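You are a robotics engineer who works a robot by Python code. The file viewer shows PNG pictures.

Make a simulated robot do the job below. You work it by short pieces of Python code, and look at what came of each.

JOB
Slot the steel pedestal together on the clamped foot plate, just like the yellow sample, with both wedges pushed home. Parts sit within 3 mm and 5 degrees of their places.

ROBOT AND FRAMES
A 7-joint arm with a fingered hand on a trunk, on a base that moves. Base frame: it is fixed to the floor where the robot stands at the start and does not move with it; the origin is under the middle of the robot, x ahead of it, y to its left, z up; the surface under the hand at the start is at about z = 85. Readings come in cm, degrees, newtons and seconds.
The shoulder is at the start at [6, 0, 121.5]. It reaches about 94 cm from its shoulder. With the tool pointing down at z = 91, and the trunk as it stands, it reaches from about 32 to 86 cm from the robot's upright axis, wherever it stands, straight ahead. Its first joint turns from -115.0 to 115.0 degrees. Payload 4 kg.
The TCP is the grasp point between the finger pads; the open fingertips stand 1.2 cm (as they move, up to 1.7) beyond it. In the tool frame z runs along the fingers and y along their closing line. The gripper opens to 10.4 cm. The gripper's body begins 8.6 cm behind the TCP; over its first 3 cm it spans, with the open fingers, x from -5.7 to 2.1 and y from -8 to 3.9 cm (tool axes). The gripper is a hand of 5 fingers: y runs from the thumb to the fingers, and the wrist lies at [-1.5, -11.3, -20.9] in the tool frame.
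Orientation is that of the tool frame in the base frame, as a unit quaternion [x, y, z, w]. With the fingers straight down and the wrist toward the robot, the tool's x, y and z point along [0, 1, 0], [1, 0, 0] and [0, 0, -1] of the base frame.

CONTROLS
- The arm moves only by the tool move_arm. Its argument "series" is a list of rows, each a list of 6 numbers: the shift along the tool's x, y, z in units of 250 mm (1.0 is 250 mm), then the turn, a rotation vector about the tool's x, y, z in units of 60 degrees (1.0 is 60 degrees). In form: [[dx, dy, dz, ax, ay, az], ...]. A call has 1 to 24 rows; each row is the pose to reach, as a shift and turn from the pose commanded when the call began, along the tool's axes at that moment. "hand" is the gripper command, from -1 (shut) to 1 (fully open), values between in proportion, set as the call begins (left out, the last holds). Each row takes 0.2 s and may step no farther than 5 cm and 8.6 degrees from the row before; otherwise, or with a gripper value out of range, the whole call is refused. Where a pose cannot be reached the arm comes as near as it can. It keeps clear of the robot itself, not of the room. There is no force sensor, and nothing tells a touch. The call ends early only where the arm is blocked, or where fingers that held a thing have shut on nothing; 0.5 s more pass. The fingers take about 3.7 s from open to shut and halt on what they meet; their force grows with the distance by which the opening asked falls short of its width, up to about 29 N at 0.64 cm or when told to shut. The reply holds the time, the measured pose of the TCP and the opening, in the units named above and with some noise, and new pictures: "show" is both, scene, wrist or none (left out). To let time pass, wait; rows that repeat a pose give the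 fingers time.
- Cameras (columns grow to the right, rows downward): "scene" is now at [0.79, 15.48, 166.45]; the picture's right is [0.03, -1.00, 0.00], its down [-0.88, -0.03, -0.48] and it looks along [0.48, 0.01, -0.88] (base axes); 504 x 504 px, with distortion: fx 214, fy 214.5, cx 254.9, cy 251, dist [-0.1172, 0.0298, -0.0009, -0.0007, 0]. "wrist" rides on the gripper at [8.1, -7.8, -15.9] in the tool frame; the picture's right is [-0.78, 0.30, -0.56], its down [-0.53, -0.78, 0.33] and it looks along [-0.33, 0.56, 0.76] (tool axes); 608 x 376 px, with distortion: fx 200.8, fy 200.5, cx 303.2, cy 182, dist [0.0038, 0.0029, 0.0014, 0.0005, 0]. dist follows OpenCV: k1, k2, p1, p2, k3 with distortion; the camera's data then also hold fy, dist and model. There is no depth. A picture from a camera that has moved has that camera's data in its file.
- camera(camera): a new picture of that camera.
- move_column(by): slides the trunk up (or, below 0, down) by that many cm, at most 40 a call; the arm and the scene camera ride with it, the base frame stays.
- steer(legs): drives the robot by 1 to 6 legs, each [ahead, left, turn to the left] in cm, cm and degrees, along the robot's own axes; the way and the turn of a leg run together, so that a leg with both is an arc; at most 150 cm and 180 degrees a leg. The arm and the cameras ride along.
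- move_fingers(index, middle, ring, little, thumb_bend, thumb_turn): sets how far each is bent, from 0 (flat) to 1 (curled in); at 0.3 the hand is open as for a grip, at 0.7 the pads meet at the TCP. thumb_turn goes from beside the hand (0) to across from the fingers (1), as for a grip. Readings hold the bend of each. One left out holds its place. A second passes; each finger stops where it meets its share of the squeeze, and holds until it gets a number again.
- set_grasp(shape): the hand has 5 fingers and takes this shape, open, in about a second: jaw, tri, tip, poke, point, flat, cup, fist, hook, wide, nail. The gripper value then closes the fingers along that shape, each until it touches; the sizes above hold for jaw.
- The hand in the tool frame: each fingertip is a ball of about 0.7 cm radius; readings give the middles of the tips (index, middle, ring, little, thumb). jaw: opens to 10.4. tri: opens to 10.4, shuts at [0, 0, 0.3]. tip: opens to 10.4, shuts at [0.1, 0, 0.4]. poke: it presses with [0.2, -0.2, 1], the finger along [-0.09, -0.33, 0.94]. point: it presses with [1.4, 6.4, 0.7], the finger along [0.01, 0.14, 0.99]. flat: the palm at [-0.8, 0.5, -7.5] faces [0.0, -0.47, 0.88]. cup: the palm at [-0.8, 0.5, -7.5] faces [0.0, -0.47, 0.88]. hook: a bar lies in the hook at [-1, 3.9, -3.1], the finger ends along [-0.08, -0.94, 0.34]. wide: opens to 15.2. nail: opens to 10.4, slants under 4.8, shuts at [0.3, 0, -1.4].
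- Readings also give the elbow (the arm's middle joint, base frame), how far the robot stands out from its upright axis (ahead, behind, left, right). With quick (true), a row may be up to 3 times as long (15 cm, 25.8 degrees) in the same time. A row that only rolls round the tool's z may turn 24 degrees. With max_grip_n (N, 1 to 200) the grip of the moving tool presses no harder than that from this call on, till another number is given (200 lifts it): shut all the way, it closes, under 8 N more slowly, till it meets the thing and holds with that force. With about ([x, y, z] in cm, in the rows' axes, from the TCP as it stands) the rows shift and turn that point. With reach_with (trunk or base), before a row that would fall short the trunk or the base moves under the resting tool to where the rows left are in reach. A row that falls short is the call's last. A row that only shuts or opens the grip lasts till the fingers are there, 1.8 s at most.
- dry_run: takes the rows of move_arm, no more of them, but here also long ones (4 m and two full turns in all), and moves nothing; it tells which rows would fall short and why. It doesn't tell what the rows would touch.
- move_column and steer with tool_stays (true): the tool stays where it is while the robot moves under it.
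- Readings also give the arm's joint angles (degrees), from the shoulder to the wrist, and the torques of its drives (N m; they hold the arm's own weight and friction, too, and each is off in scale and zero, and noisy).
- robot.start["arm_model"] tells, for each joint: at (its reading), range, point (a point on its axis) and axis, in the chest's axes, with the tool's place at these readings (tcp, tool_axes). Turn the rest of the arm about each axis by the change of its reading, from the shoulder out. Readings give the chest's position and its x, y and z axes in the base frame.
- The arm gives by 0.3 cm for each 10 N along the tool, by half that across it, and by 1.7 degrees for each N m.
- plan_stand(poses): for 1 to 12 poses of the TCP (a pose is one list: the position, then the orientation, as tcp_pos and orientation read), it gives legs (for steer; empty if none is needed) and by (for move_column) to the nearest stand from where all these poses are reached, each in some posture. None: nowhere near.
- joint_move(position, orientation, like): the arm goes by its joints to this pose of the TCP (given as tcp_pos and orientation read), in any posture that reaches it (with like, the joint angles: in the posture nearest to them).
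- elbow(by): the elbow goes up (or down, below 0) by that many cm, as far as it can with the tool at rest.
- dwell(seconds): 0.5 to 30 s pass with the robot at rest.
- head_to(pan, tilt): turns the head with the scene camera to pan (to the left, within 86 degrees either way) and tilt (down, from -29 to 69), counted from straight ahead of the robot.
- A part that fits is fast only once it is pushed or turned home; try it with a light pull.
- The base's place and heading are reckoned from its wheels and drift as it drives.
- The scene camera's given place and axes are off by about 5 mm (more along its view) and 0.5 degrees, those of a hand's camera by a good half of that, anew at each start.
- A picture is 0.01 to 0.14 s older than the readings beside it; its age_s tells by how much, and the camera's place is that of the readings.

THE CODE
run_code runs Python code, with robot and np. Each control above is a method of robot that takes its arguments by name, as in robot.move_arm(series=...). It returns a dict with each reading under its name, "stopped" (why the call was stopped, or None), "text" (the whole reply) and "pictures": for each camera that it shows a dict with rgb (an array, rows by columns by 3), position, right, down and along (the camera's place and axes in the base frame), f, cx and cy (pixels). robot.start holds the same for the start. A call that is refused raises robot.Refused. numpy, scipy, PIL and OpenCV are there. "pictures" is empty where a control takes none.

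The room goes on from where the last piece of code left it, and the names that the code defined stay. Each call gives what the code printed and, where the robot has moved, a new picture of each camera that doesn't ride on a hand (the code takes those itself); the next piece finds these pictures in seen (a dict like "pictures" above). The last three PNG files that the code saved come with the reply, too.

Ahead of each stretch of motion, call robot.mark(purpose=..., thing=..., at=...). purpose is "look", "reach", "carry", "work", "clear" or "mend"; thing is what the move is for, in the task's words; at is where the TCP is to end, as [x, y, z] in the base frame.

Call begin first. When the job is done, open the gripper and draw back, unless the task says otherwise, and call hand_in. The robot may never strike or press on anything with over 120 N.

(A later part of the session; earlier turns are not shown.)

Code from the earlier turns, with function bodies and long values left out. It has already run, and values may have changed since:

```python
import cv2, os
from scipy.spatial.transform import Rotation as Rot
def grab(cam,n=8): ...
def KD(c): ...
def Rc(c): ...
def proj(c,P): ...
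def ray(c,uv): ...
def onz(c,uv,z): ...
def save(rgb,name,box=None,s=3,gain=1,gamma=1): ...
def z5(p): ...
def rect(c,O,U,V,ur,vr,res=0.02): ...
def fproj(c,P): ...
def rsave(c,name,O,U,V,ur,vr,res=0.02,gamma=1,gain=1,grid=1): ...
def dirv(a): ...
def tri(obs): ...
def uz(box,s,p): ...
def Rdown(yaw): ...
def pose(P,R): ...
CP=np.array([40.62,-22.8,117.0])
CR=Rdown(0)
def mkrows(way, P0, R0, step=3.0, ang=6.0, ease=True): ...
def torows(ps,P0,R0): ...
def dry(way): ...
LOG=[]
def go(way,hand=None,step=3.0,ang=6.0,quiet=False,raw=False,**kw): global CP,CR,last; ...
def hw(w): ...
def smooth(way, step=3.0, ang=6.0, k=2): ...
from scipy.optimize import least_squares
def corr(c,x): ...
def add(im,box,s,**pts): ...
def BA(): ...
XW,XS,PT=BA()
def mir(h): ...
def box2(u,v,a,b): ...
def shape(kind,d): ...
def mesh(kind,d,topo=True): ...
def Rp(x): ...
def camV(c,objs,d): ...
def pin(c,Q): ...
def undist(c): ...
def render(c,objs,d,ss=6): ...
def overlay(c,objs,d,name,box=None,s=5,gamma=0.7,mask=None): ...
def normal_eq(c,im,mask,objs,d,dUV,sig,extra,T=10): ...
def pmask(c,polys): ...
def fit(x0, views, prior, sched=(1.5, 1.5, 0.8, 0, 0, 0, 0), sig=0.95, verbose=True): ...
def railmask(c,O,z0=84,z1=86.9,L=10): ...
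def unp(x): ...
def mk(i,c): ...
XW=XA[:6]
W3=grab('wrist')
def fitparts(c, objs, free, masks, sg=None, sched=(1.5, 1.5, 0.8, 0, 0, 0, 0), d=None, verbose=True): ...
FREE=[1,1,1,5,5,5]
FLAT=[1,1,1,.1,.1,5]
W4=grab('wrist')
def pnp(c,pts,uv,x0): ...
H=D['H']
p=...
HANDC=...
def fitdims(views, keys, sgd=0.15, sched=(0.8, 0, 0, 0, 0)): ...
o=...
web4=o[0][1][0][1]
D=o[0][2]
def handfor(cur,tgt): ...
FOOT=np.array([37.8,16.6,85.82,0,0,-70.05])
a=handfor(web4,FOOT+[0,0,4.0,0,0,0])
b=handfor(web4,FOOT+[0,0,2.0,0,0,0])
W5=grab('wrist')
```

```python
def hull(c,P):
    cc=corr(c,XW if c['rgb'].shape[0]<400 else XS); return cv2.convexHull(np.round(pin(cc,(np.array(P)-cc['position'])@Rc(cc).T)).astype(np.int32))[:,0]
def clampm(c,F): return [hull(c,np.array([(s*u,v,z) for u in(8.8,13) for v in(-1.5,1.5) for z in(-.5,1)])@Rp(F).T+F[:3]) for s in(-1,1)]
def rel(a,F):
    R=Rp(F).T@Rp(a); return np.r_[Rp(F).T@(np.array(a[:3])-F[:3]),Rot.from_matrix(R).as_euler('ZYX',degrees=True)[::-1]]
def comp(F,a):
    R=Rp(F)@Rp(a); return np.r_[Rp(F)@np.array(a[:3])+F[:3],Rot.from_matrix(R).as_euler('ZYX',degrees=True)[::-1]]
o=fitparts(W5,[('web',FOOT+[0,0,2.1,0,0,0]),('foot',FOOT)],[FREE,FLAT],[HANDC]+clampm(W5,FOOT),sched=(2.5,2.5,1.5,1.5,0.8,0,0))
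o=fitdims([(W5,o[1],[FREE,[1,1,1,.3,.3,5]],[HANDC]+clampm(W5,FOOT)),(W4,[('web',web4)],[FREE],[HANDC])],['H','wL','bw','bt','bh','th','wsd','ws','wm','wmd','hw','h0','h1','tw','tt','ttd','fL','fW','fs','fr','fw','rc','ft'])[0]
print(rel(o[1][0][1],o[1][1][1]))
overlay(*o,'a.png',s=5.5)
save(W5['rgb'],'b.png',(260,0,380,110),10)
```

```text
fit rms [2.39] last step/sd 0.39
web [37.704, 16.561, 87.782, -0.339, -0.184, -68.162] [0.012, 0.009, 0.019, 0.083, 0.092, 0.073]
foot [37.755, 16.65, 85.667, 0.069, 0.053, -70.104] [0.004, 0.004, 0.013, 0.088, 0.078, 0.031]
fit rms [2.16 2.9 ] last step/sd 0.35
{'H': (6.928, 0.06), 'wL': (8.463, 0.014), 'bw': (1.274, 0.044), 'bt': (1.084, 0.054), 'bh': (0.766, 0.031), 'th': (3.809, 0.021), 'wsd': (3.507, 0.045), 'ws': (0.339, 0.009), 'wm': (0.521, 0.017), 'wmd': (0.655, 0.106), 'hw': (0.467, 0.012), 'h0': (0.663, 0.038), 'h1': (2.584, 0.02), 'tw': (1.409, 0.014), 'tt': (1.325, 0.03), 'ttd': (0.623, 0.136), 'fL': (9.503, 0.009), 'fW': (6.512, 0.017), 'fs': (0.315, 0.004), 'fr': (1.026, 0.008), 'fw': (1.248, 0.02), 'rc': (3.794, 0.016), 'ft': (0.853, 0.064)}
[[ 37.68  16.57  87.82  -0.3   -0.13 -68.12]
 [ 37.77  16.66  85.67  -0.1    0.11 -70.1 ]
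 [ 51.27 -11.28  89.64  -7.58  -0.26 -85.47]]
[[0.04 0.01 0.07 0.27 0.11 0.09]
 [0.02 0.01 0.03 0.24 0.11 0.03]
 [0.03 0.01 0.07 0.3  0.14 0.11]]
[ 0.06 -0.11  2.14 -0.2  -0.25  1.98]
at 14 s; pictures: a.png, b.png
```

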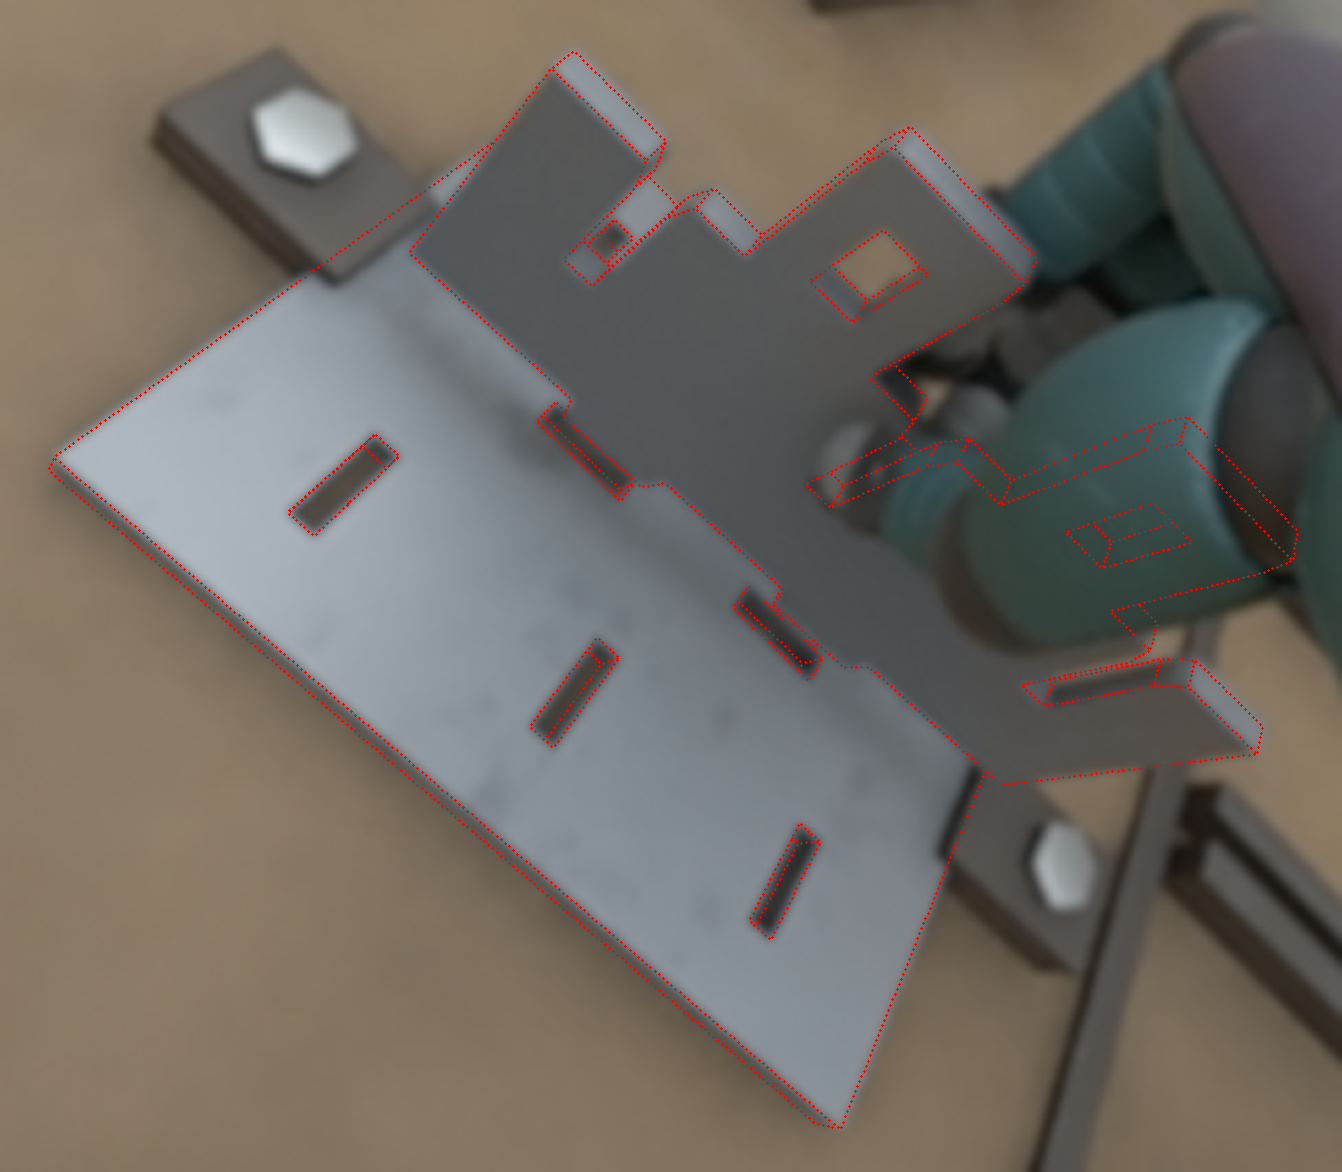

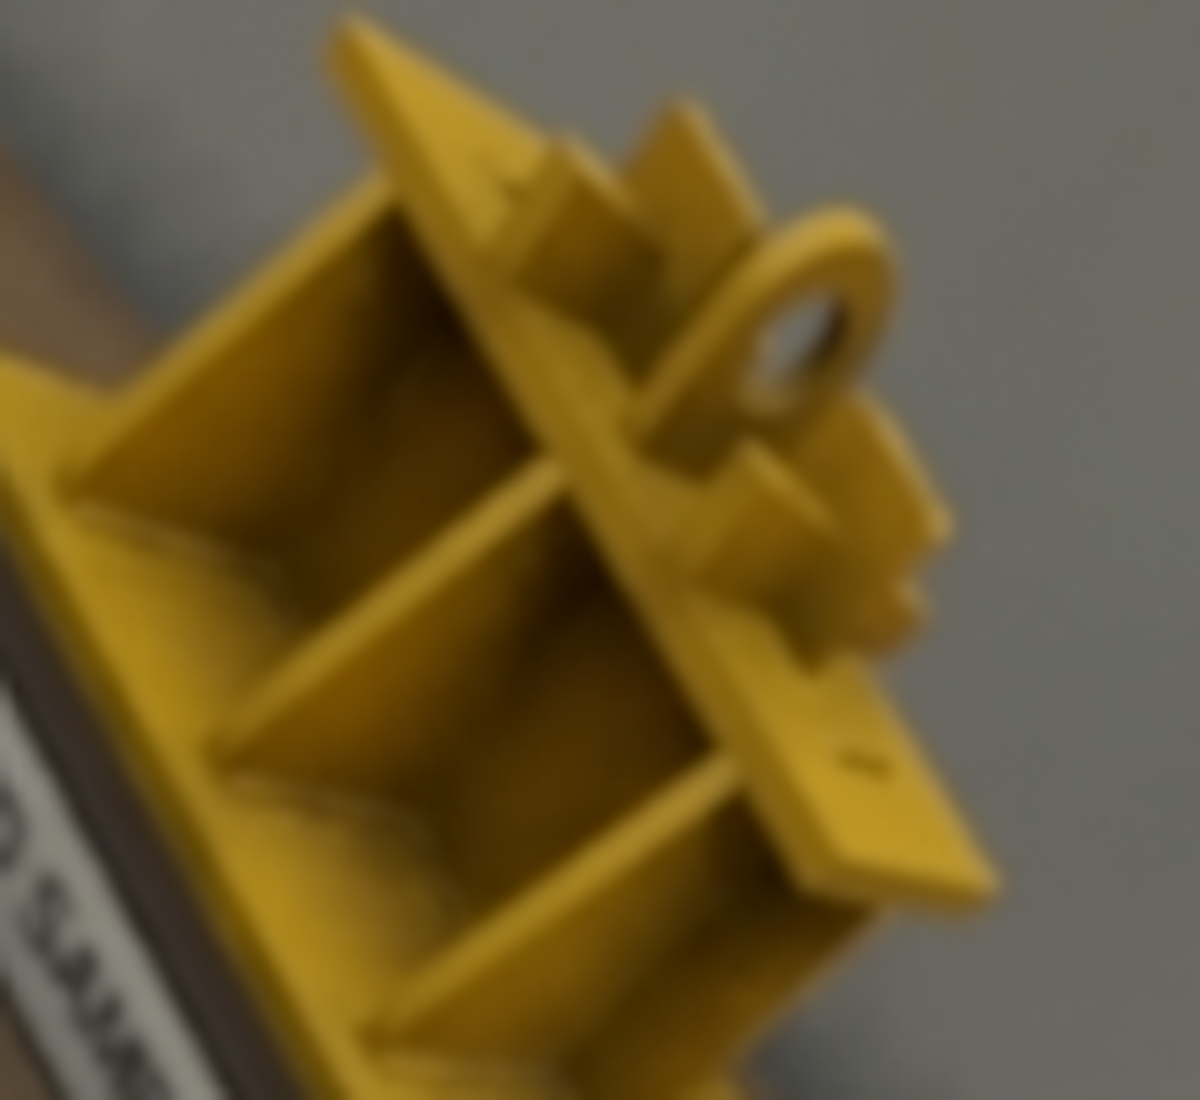

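```python
D=o[2]; cur=o[1][0][1]; F=o[1][1][1]; FOOT=F.copy(); FOOT[3:5]=0
def stepto(t,kind,others=(),mask=None,step=0.5,ang=1.5,pic=True):
    global cur,F,Wl,o
    tgt=comp(F,t); go(smooth([handfor(cur,tgt)],step=step,ang=ang,k=1),raw=True); cur=tgt
    return meas(kind,others,mask,pic)
def meas(kind,others=(),mask=None,pic=True,sched=(1.5,1.5,0.8,0,0,0)):
    global cur,F,Wl,o
    Wl=grab('wrist',6); PICS.append(Wl)
    o=fitparts(Wl,[(kind,cur),('foot',F)]+[(k,comp(F,p)) for k,p in others],[FREE,[1,1,1,.2,.2,5]]+[[.2,.2,.2,2,1,1]]*len(others),[mask or HANDC]+clampm(Wl,F),sched=sched)
    cur=o[1][0][1]; F=o[1][1][1]
    for k,p in o[1]:
        if k!='foot': print('REL',k,np.round(rel(p,F),3).tolist())
    if pic: overlay(*o,'a.png',s=5)
PICS=[]
stepto([0,0,1.05,0,0,0],'web')
```

```text
t 15.2 cmd [37.8  16.93 92.68] err [0.03 0.   0.03] rot [0.12 0.13 0.11] w 0.0
  q [41.9, 81.9, 61.2, 139.7, 21.8, -57.0, -89.0] tau [-0.07, -13.12, 8.11, 2.55, -1.54, 0.04, 0.18]
  tips [[0.57, 0.54, 0.47], [-1.26, 0.27, 0.4], [-2.78, -0.04, -0.02], [-4.18, 0.0, -1.23], [0.1, -0.9, 0.21]] chest [0.19, 0.08, 121.73]
fit rms [2.32] last step/sd 1.48
web [37.698, 16.639, 86.666, -0.155, 0.506, -70.196] [0.018, 0.011, 0.021, 0.184, 0.09, 0.078]
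foot [37.778, 16.521, 85.624, -0.247, 0.085, -70.085] [0.004, 0.003, 0.014, 0.132, 0.1, 0.03]
REL web [-0.14, -0.039, 1.041, 0.092, 0.421, -0.11]
at 15 s; pictures: scene, a.png
```

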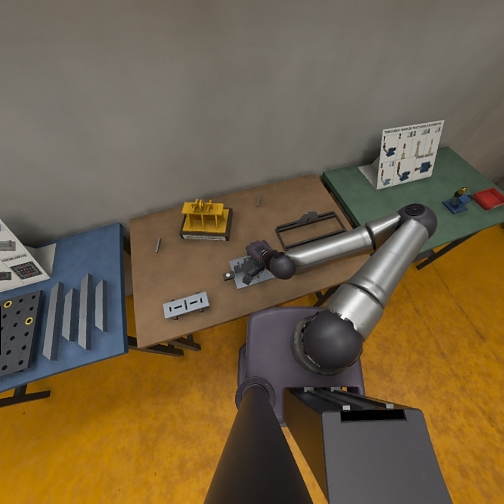

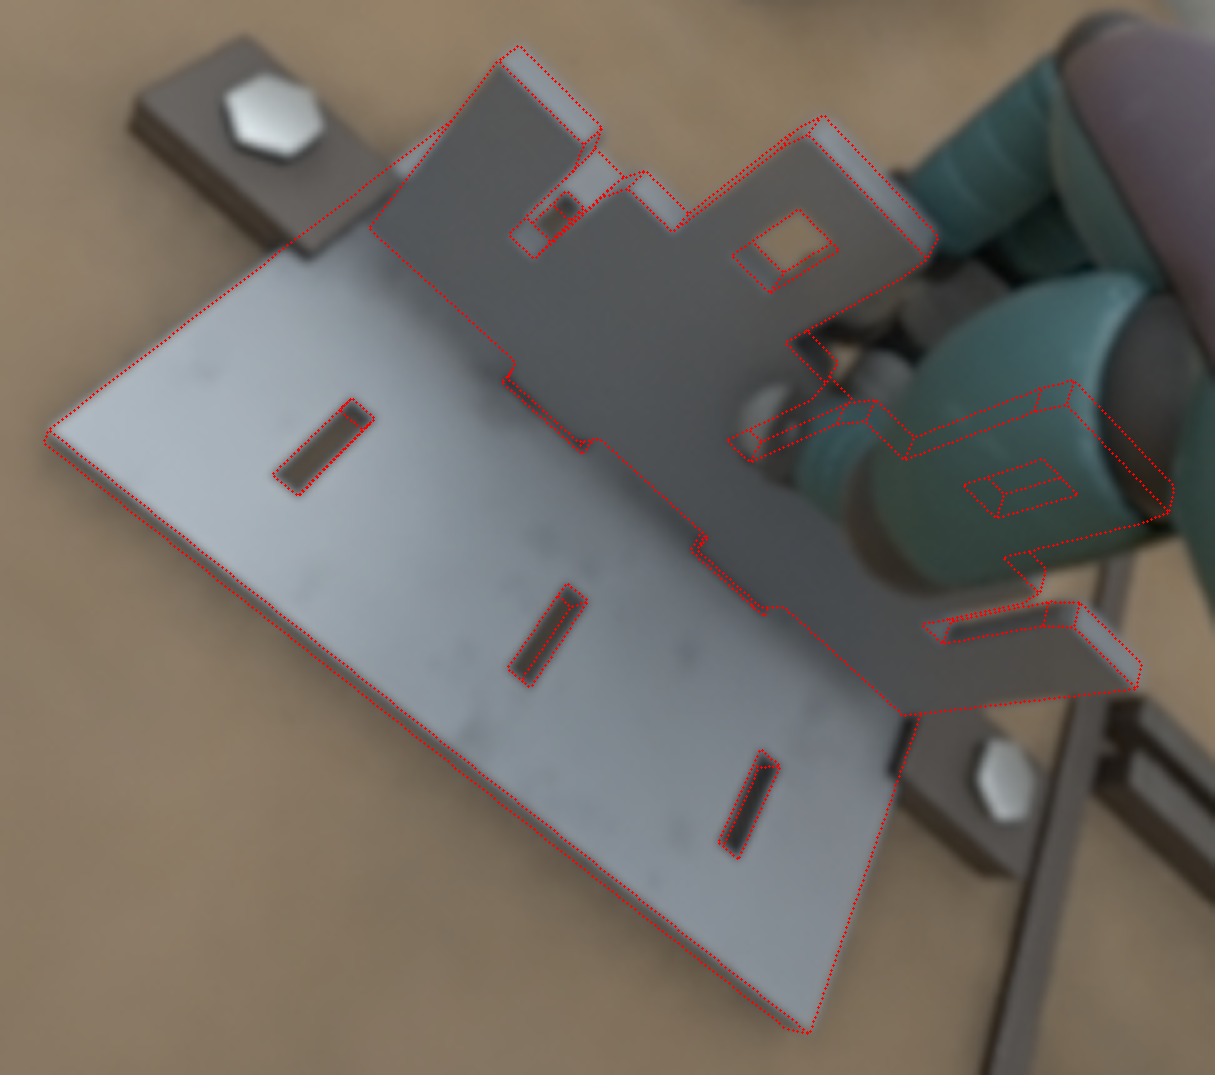

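```python
print(Wl['position']); meas('web',pic=False,sched=(0.8,0,0,0,0,0)); print(Wl['position'])
save(Wl['rgb'],'a.png',(190,160,330,300),8,gamma=0.7)
```

```text
[ 24.9  18.4 107.2]
fit rms [2.28] last step/sd 0.03
web [37.7, 16.64, 86.666, -0.141, 0.501, -70.197] [0.019, 0.011, 0.021, 0.187, 0.091, 0.078]
foot [37.779, 16.519, 85.616, -0.299, 0.075, -70.093] [0.004, 0.003, 0.013, 0.131, 0.098, 0.029]
REL web [-0.141, -0.039, 1.05, 0.159, 0.426, -0.101]
[ 24.9  18.4 107.2]
at 15 s; pictures: a.png
```

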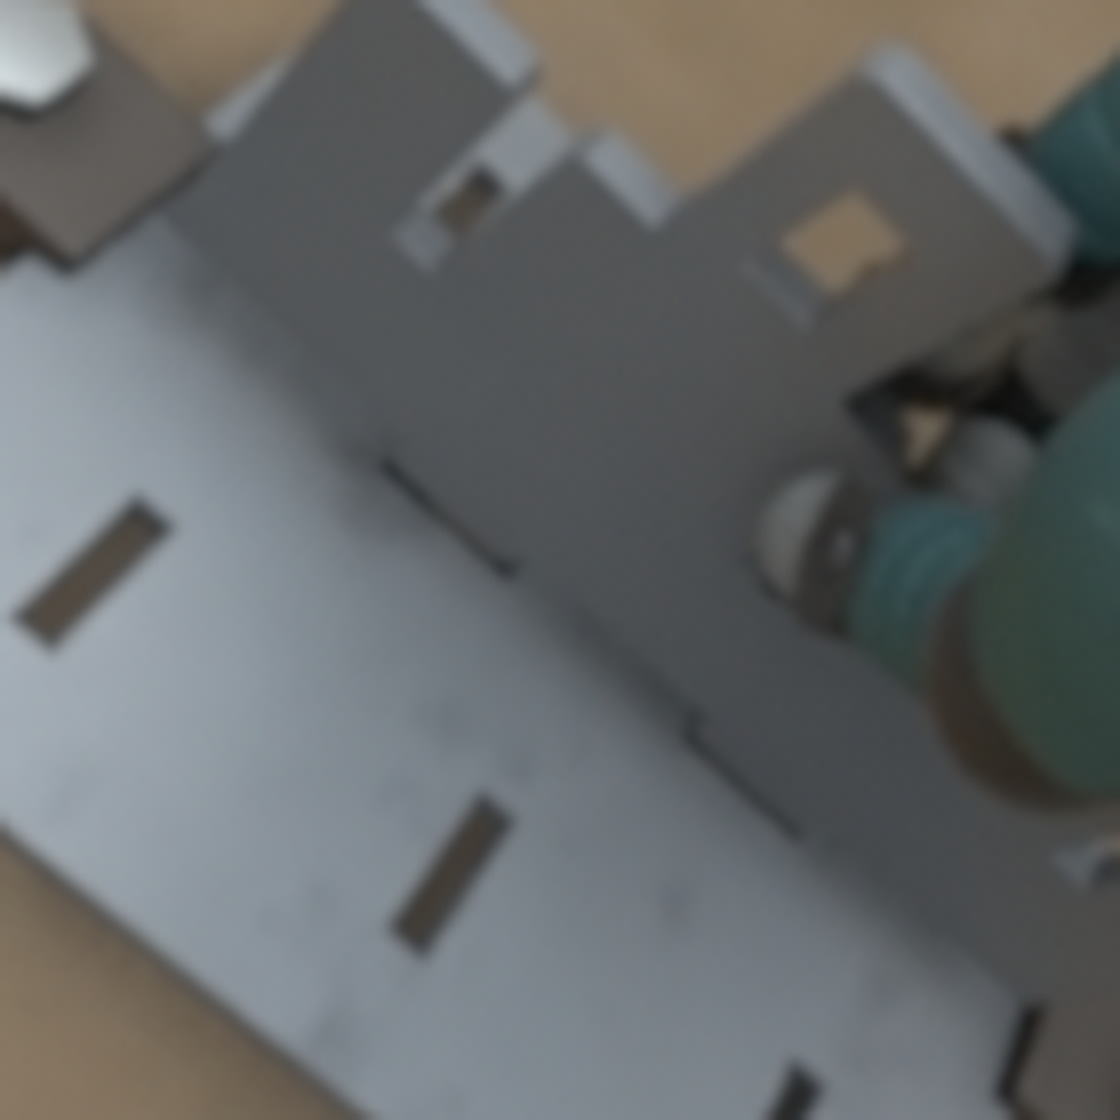

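```python
def down(ts,kind,others=(),mask=None,pic=True,step=0.25):
    global cur
    go(mkrows([handfor(cur,comp(F,t)) for t in ts],CP,CR,step,1.5),raw=True); cur=comp(F,ts[-1]); meas(kind,others,mask,pic)
down([[-0.02,0,0.95,0,0.1,0],[-0.02,0,0.85,0,0.1,0],[-0.02,0,0.45,0,0.1,0]],'web')
```

```text
t 16.5 cmd [37.87 16.86 92.08] err [ 0.19 -0.09  0.64] rot [0.47 0.35 0.16] w 0.0
  q [42.0, 81.6, 61.2, 139.2, 22.3, -56.1, -89.1] tau [-0.36, -10.82, 2.43, 2.69, -0.1, 0.54, -0.1]
  tips [[0.51, 0.1, 0.29], [-1.3, -0.06, 0.44], [-2.78, -0.04, -0.02], [-4.22, 0.11, -1.18], [-0.11, -0.45, 0.05]] chest [0.21, -0.06, 121.79]
fit rms [2.8] last step/sd 0.34
web [37.639, 16.646, 86.399, 1.342, 1.713, -69.62] [0.095, 0.08, 0.121, 0.761, 0.667, 0.372]
foot [37.652, 16.699, 85.655, -0.184, 0.15, -70.155] [0.004, 0.004, 0.012, 0.117, 0.103, 0.031]
REL web [0.043, -0.032, 0.744, 1.524, 1.561, 0.54]
at 17 s; pictures: scene, a.png
```

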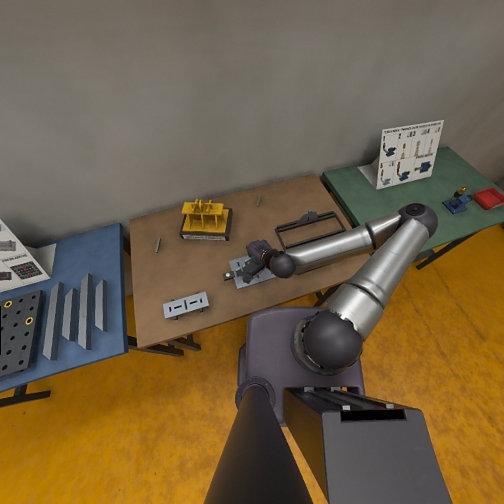

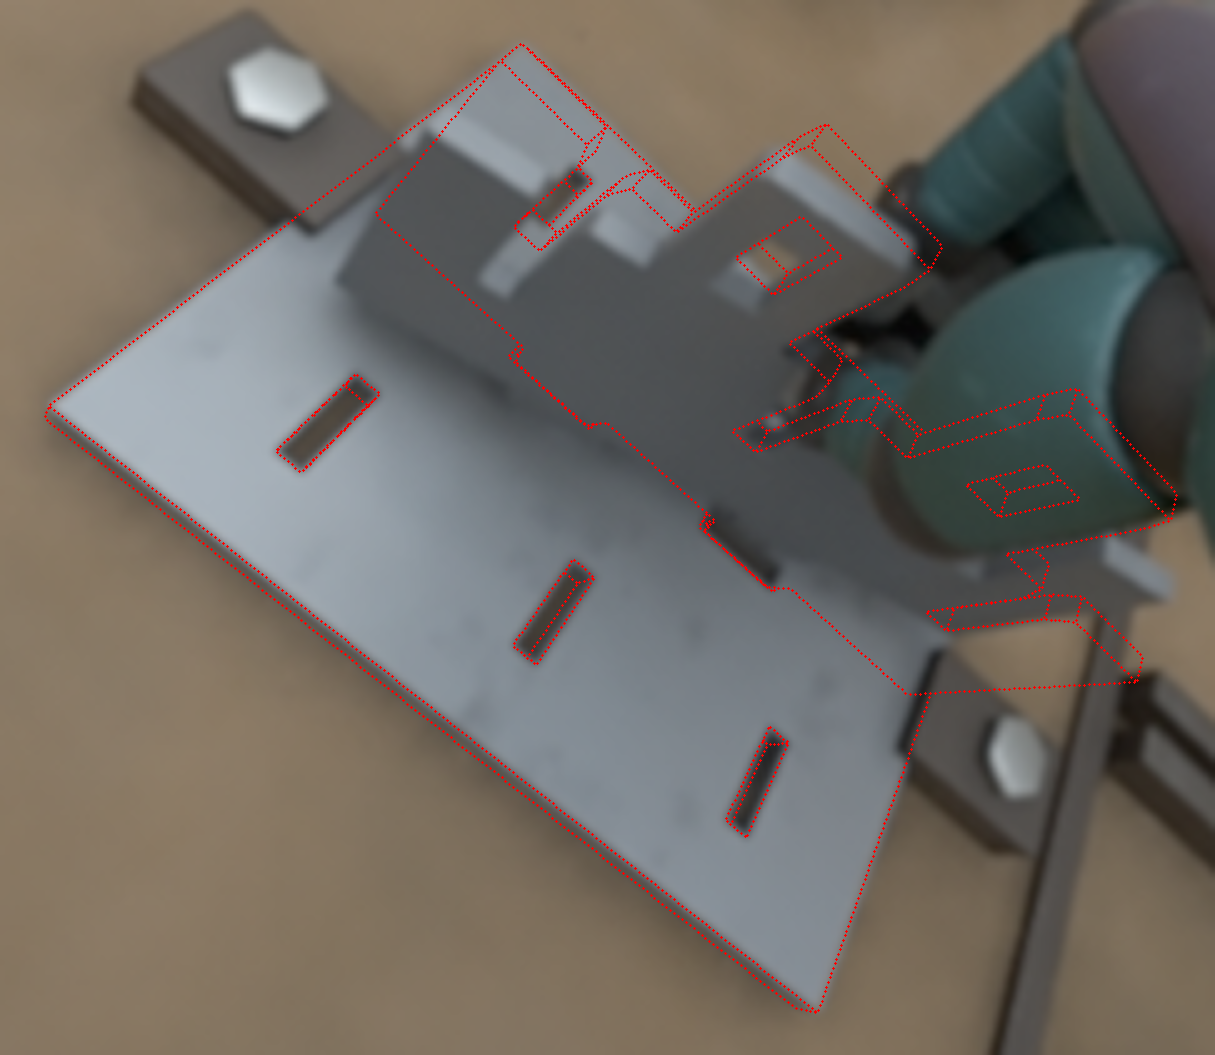

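```python
print(last['text'])
Wl=grab('wrist',6)
cur=comp(F,[0,0,0.78,3,0,14])
o=fitparts(Wl,[('web',cur),('foot',F)],[FREE,[1,1,1,.2,.2,5]],[HANDC]+clampm(Wl,F),sched=(3,3,3,2,2,1.5,1.5,0.8,0,0,0))
cur=o[1][0][1]; F=o[1][1][1]; print(rel(cur,F)); overlay(*o,'a.png',s=5)
save(Wl['rgb'],'b.png',(190,140,380,300),7,gamma=0.6)
def tipsin(p):
    Rm=Rot.from_quat(last['orientation']).as_matrix(); T=np.array(last['tcp_pos'])+np.array(last['fingertips'])@Rm.T
    return (T-p[:3])@Rp(p)
print(tipsin(cur))
```

```text
time_s: 16.5
tcp_pos: [38.06, 16.77, 92.72]
orientation: [0.47, 0.88, 0.053, 0.04]
gripper_width: 0.0
shape: jaw
bend: [0.71, 0.71, 0.72, 0.72, 0.69, 1.0]
fingertips: [[0.51, 0.1, 0.29], [-1.3, -0.06, 0.44], [-2.78, -0.04, -0.02], [-4.22, 0.11, -1.18], [-0.11, -0.45, 0.05]]
joint angles: [42.0, 81.6, 61.2, 139.2, 22.3, -56.1, -89.1]
joint torques: [-0.36, -10.82, 2.43, 2.69, -0.1, 0.54, -0.1]
elbow: [31.74, -23.06, 126.7]
joints allow a turn about the tool's z of: [240.0, -240.0]
trunk travel left (down, up): [-79.5, 19.5]
robot x, y, heading: [0.31, -0.14, 0.1]
stands out: [42.7, 27.6, 27.6, 31.2]
chest position: [0.21, -0.06, 121.79]
chest axes: [[1.0, -0.0001, -0.0009], [0.0001, 1.0, 0.0004], [0.0009, -0.0004, 1.0]]
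head pan, tilt: [1.6, 61.4]
fit rms [2.27] last step/sd 0.27
web [37.742, 16.429, 86.557, 1.849, -2.031, -58.914] [0.017, 0.012, 0.029, 0.136, 0.1, 0.074]
foot [37.651, 16.701, 85.663, -0.141, 0.186, -70.133] [0.004, 0.004, 0.01, 0.101, 0.099, 0.029]
[ 0.28 -0.01  0.9   1.95 -2.24 11.21]
[[-0.43  0.75  5.88]
 [ 1.38  0.69  5.68]
 [ 2.87  0.73  6.12]
 [ 4.33  0.83  7.26]
 [ 0.22  0.21  6.05]]
at 17 s; pictures: a.png, b.png
```

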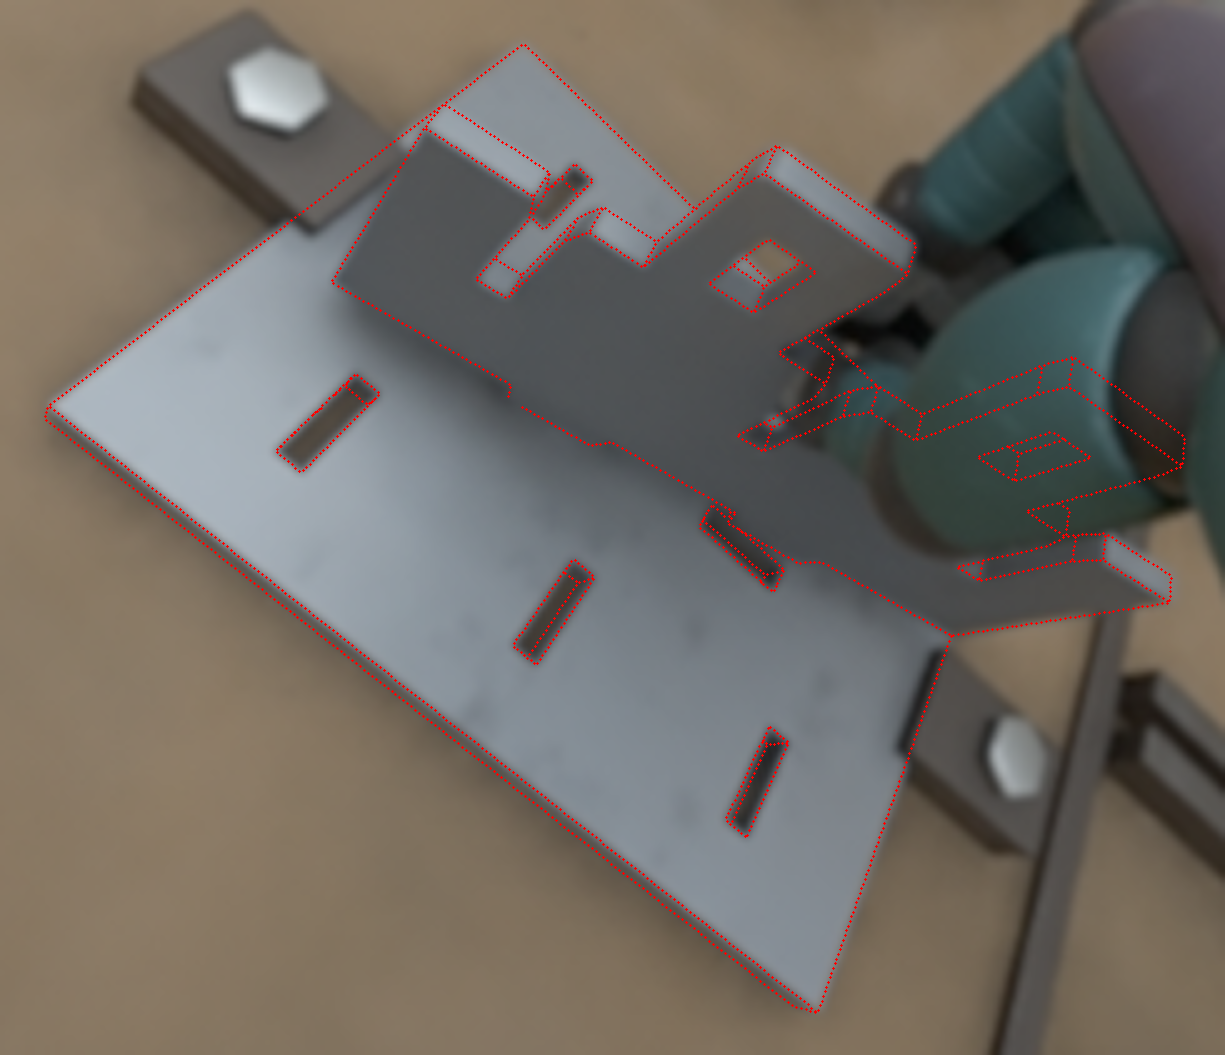

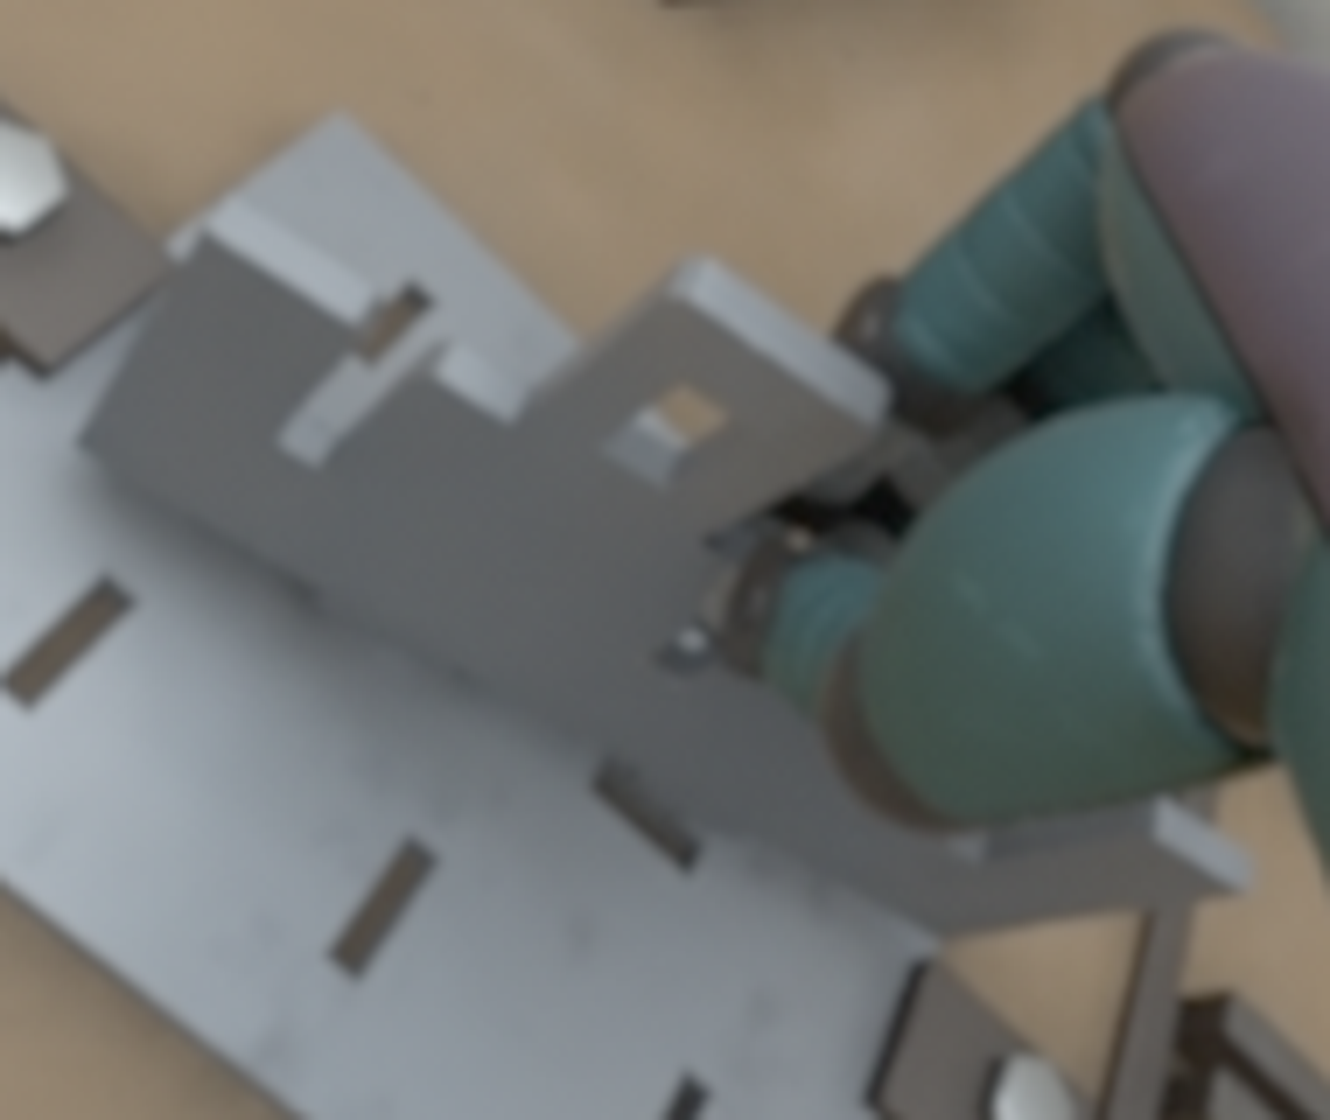

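```python
AM=robot.start['arm_model']
def fk(q):
    R=np.eye(3); t=np.zeros(3); ax=[];pt=[]
    for a,p,d in zip(np.array(AM['axis']),np.array(AM['point']),np.radians(np.array(q)-AM['at'])):
        a=a/np.linalg.norm(a); ax.append(R@a); pt.append(R@p+t); Ri=Rot.from_rotvec(a*d).as_matrix(); t=R@(p-Ri@p)+t; R=R@Ri
    P=R@AM['tcp']+t; J=np.array([np.r_[np.cross(a,P-p)/100,a] for a,p in zip(ax,pt)]).T
    return P,R@np.array(AM['tool_axes']).T,J,np.array(pt)
def force(r,r0):
    J=fk(r['joint angles'])[2]; dt=np.array(r['joint torques'])-r0['joint torques']; w=1/np.array([.5,.8,.6,.5,.15,.15,.12])
    return -np.linalg.lstsq(J[:3].T*w[:,None],dt*w,rcond=None)[0]
print(force(LOG[-1][2],LOG[-2][2]))
robot.mark(purpose='mend',thing='web plate that turned in the grip',at=[37.8,16.8,92.0])
go([(CP+[0,0,1.0],CR)],step=0.35)
cur=cur+[0,0,0.35,0,0,0]; meas('web',sched=(3,2,1.5,1.5,0.8,0,0,0)); print(tipsin(cur))
```

```text
[ 1.24 -1.43 14.3 ]
t 17.5 cmd [37.87 16.86 93.08] err [-0.08 -0.05 -0.06] rot [0.16 0.25 0.14] w 0.0
  q [41.6, 80.8, 61.6, 139.8, 23.0, -56.9, -88.8] tau [-0.18, -13.65, 8.21, 2.46, -1.48, -0.02, 0.1]
  tips [[0.41, -0.02, 0.29], [-1.3, -0.06, 0.44], [-2.78, -0.04, -0.02], [-4.22, 0.11, -1.18], [-0.11, -0.45, 0.05]] chest [0.27, 0.09, 121.58]
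fit rms [2.32] last step/sd 0.02
web [37.575, 16.159, 87.003, 1.286, -3.445, -58.374] [0.017, 0.011, 0.025, 0.117, 0.101, 0.069]
foot [37.668, 16.548, 85.813, -0.15, 0.224, -70.199] [0.004, 0.004, 0.011, 0.103, 0.101, 0.03]
REL web [0.33, -0.222, 1.191, 1.387, -3.695, 11.818]
[[-0.5   0.66  5.74]
 [ 1.2   0.69  5.53]
 [ 2.7   0.72  5.94]
 [ 4.18  0.79  7.06]
 [ 0.04  0.22  5.92]]
at 18 s; pictures: scene, a.png
```

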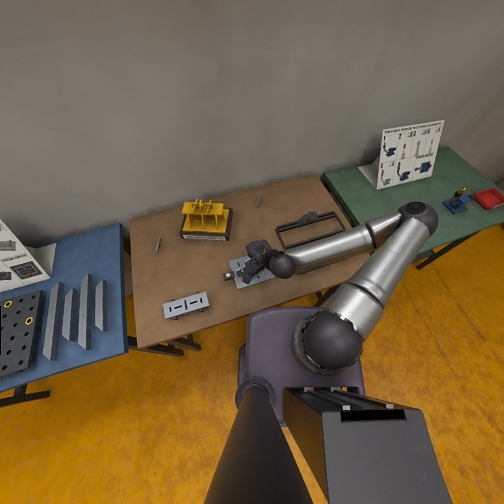

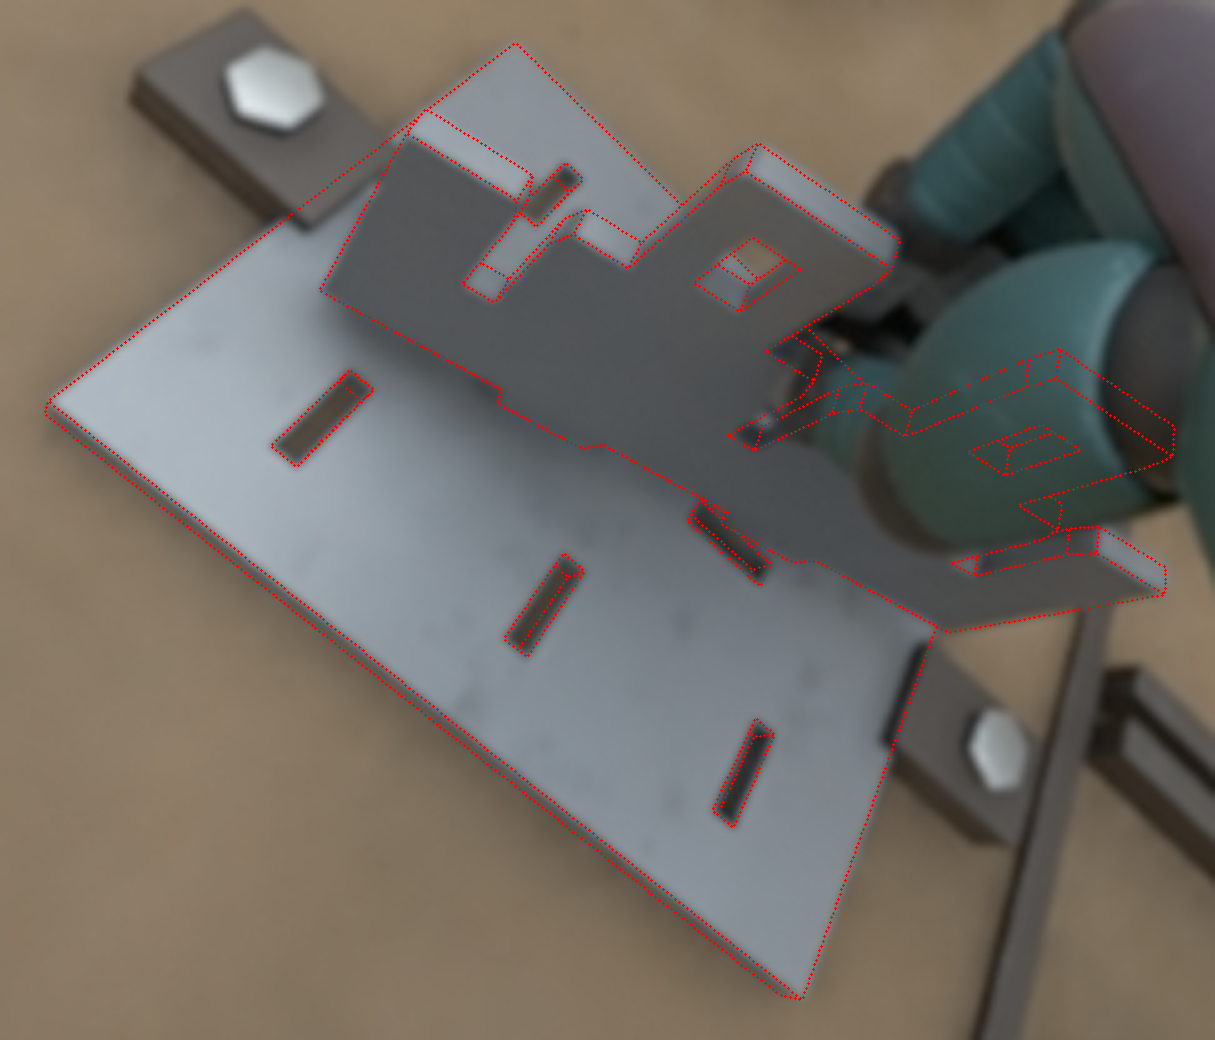

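```python
stepto([0,0,1.25,0,0,0],'web',ang=2.0); print(tipsin(cur))
```

```text
t 19.5 cmd [38.38 16.86 93.13] err [-0.03  0.1   0.08] rot [-0.05  0.24  0.07] w 0.0
  q [39.5, 83.8, 65.0, 139.2, 27.9, -66.5, -81.3] tau [0.12, -13.7, 8.35, 1.97, -1.66, -0.05, 0.21]
  tips [[0.41, -0.02, 0.29], [-1.3, -0.06, 0.44], [-2.78, -0.04, -0.02], [-4.22, 0.11, -1.18], [-0.11, -0.45, 0.05]] chest [0.28, -0.02, 121.56]
fit rms [2.45] last step/sd 0.13
web [37.792, 16.485, 86.974, -0.261, -0.309, -70.121] [0.015, 0.016, 0.03, 0.107, 0.133, 0.098]
foot [37.746, 16.553, 85.673, -0.028, 0.187, -70.14] [0.004, 0.004, 0.012, 0.121, 0.101, 0.034]
REL web [0.075, 0.019, 1.301, -0.233, -0.497, 0.019]
[[-0.64  0.66  5.97]
 [ 1.06  0.69  5.75]
 [ 2.55  0.71  6.15]
 [ 4.04  0.78  7.26]
 [-0.1   0.22  6.14]]
at 20 s; pictures: scene, a.png
```

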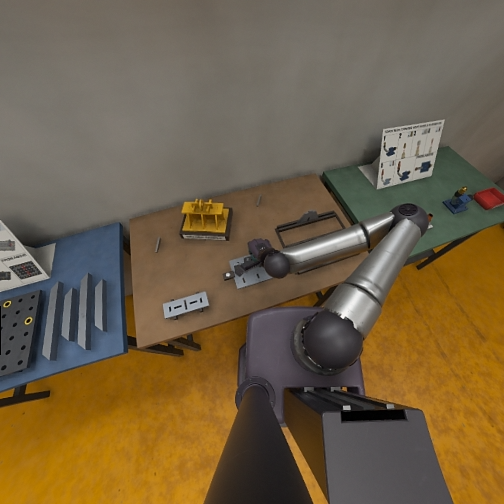

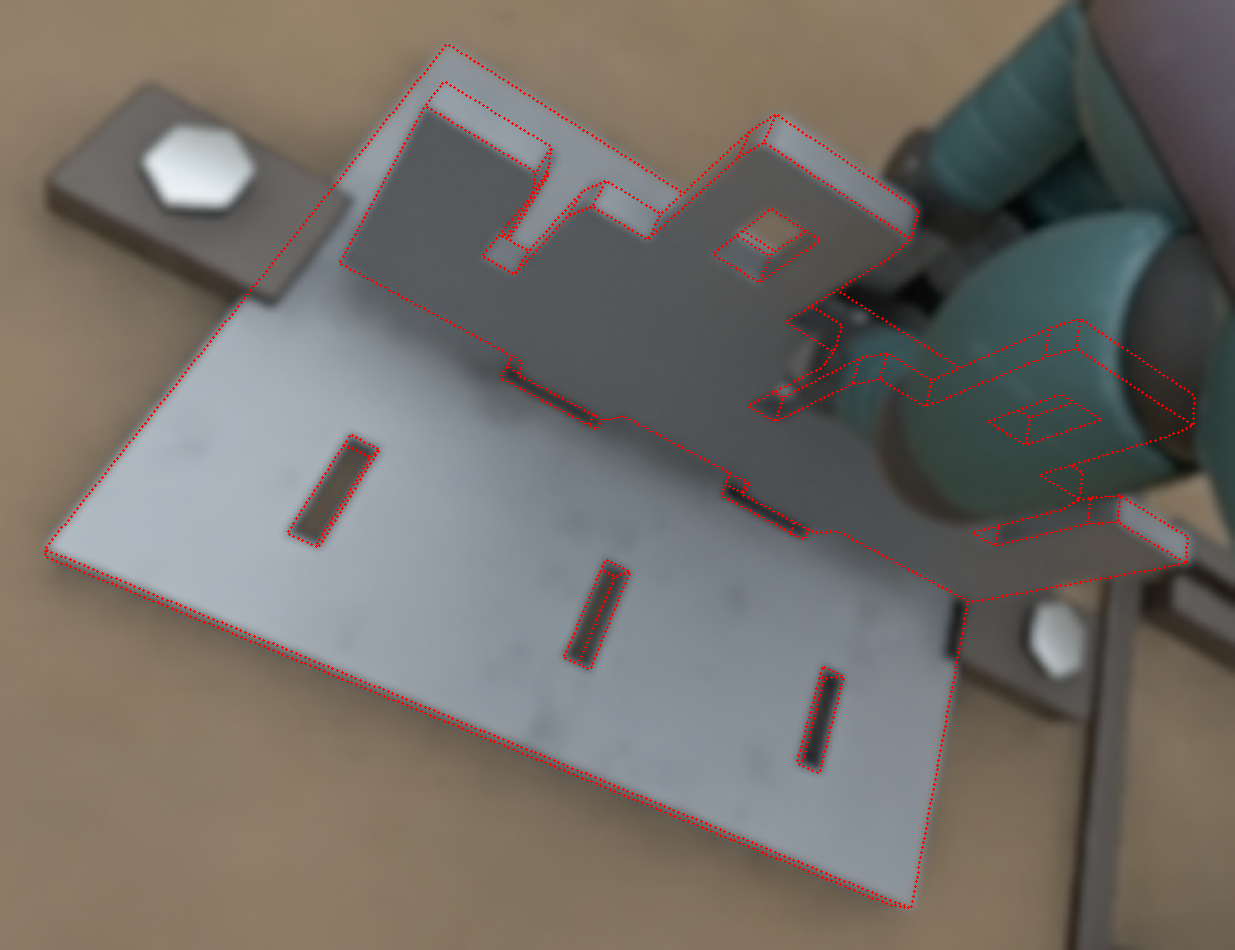

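```python
robot.mark(purpose='carry',thing='web plate into the foot plate slots',at=[38.4,16.9,91.8])
ref=last
down([[0.03,0,1.0,-0.2,-0.3,0],[0.03,0,0.6,-0.2,-0.3,0]],'web',step=0.15); print(force(last,ref))
```

```text
t 21.0 cmd [38.35 16.88 92.43] err [-0.02 -0.02  0.09] rot [-0.25  0.2   0.09] w 0.0
  q [39.4, 84.6, 63.7, 138.9, 26.5, -66.4, -80.9] tau [-0.01, -13.04, 7.7, 2.45, -1.67, -0.08, 0.18]
  tips [[0.41, -0.02, 0.29], [-1.3, -0.06, 0.44], [-2.78, -0.04, -0.02], [-4.22, 0.11, -1.18], [-0.11, -0.45, 0.05]] chest [0.28, -0.02, 121.56]
fit rms [2.37] last step/sd 0.12
web [37.695, 16.421, 86.426, -0.343, -0.418, -70.099] [0.021, 0.016, 0.031, 0.163, 0.126, 0.104]
foot [37.698, 16.529, 85.766, 0.021, 0.051, -70.081] [0.004, 0.004, 0.01, 0.11, 0.094, 0.034]
REL web [0.1, -0.039, 0.661, -0.364, -0.47, -0.017]
[ 0.58  0.29 -0.12]
at 21 s; pictures: scene, a.png
```

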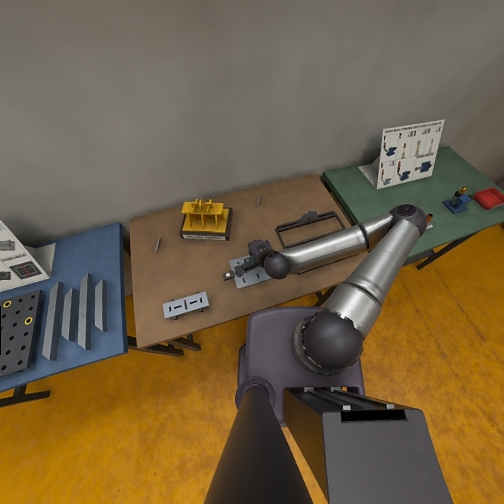

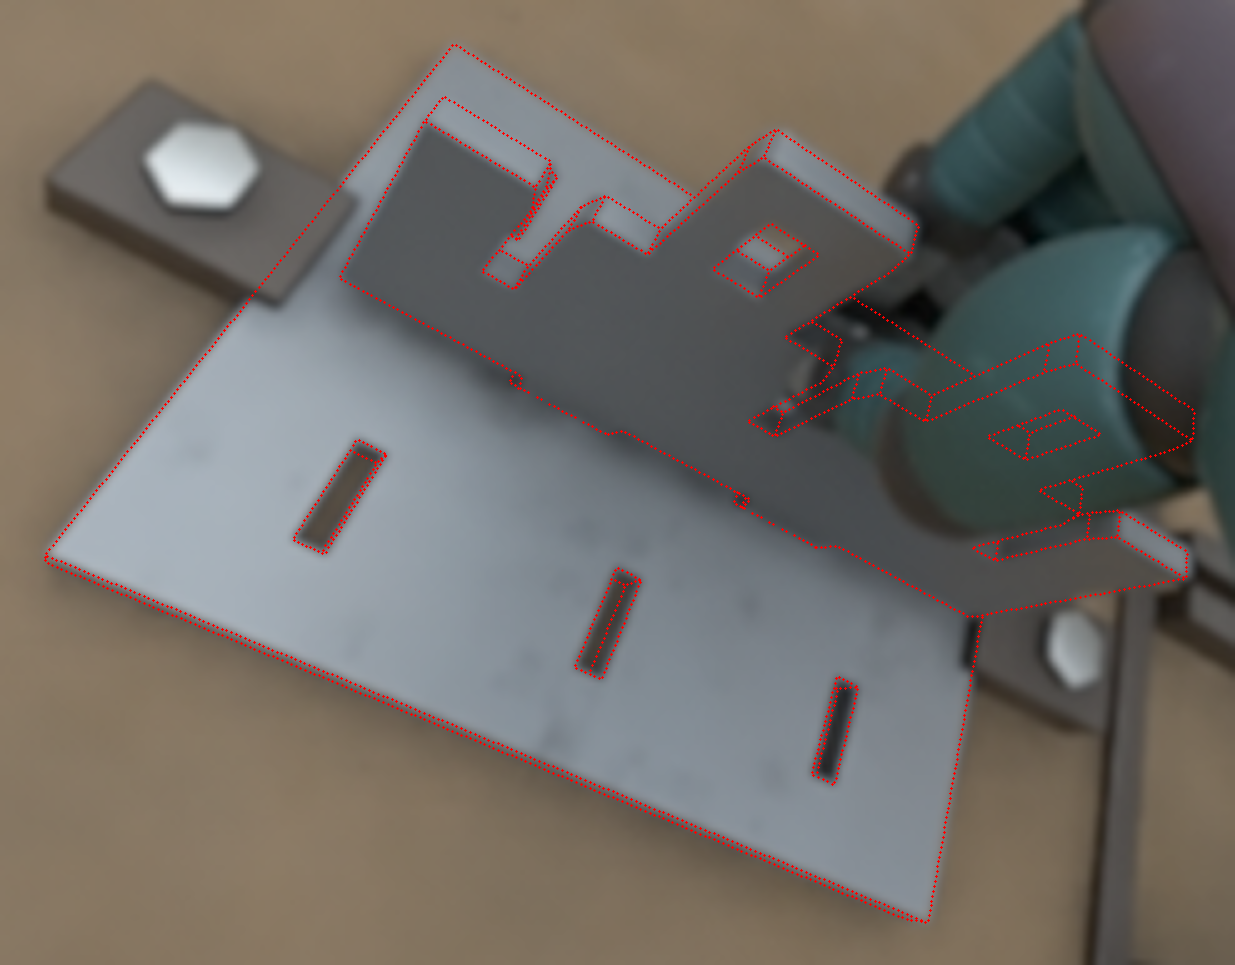

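```python
down([[0.03,0,0.5,-0.2,-0.3,0],[0.0,0,0.2,0,0,0]],'web',step=0.15,pic=False); f=force(last,ref); print(f)
if rel(cur,F)[2]<0.45:
    down([[0.0,0,-0.15,0,0,0]],'web',step=0.15); print(force(last,ref))
```

```text
t 22.1 cmd [38.34 16.93 91.98] err [0.08 0.12 0.09] rot [-0.31 -0.1   0.01] w 0.0
  q [39.5, 85.6, 62.5, 138.6, 24.1, -66.4, -80.2] tau [-0.08, -12.88, 7.7, 2.45, -1.83, -0.06, 0.21]
  tips [[0.54, 0.0, 0.29], [-1.11, -0.01, 0.31], [-2.78, -0.04, -0.02], [-4.22, 0.11, -1.18], [-0.11, -0.45, 0.05]] chest [0.28, -0.01, 121.55]
fit rms [2.4] last step/sd 0.19
web [37.796, 16.538, 85.85, -0.37, -0.109, -70.098] [0.016, 0.016, 0.033, 0.132, 0.138, 0.104]
foot [37.788, 16.516, 85.706, 0.051, 0.033, -70.111] [0.004, 0.004, 0.01, 0.108, 0.092, 0.032]
REL web [-0.018, 0.015, 0.143, -0.421, -0.142, 0.013]
[ 0.27 -0.08 -0.46]
t 22.8 cmd [38.29 16.87 91.69] err [ 0.01 -0.07  0.27] rot [-0.1   0.35 -0.05] w 0.0
  q [40.3, 86.3, 62.9, 138.9, 23.9, -66.4, -80.8] tau [0.2, -12.3, 6.37, 2.51, -0.94, -0.02, 0.1]
  tips [[0.54, 0.0, 0.29], [-1.11, -0.01, 0.31], [-2.78, -0.04, -0.02], [-4.22, 0.11, -1.18], [-0.11, -0.45, 0.05]] chest [0.12, 0.01, 121.27]
fit rms [2.35] last step/sd 0.14
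web [37.777, 16.75, 85.813, 0.37, 0.176, -69.843] [0.016, 0.017, 0.029, 0.123, 0.134, 0.1]
foot [37.78, 16.733, 85.762, 0.092, 0.11, -69.998] [0.004, 0.004, 0.01, 0.107, 0.091, 0.031]
REL web [-0.018, 0.003, 0.052, 0.277, 0.066, 0.155]
[1.74 0.87 3.68]
at 23 s; pictures: scene, a.png
```

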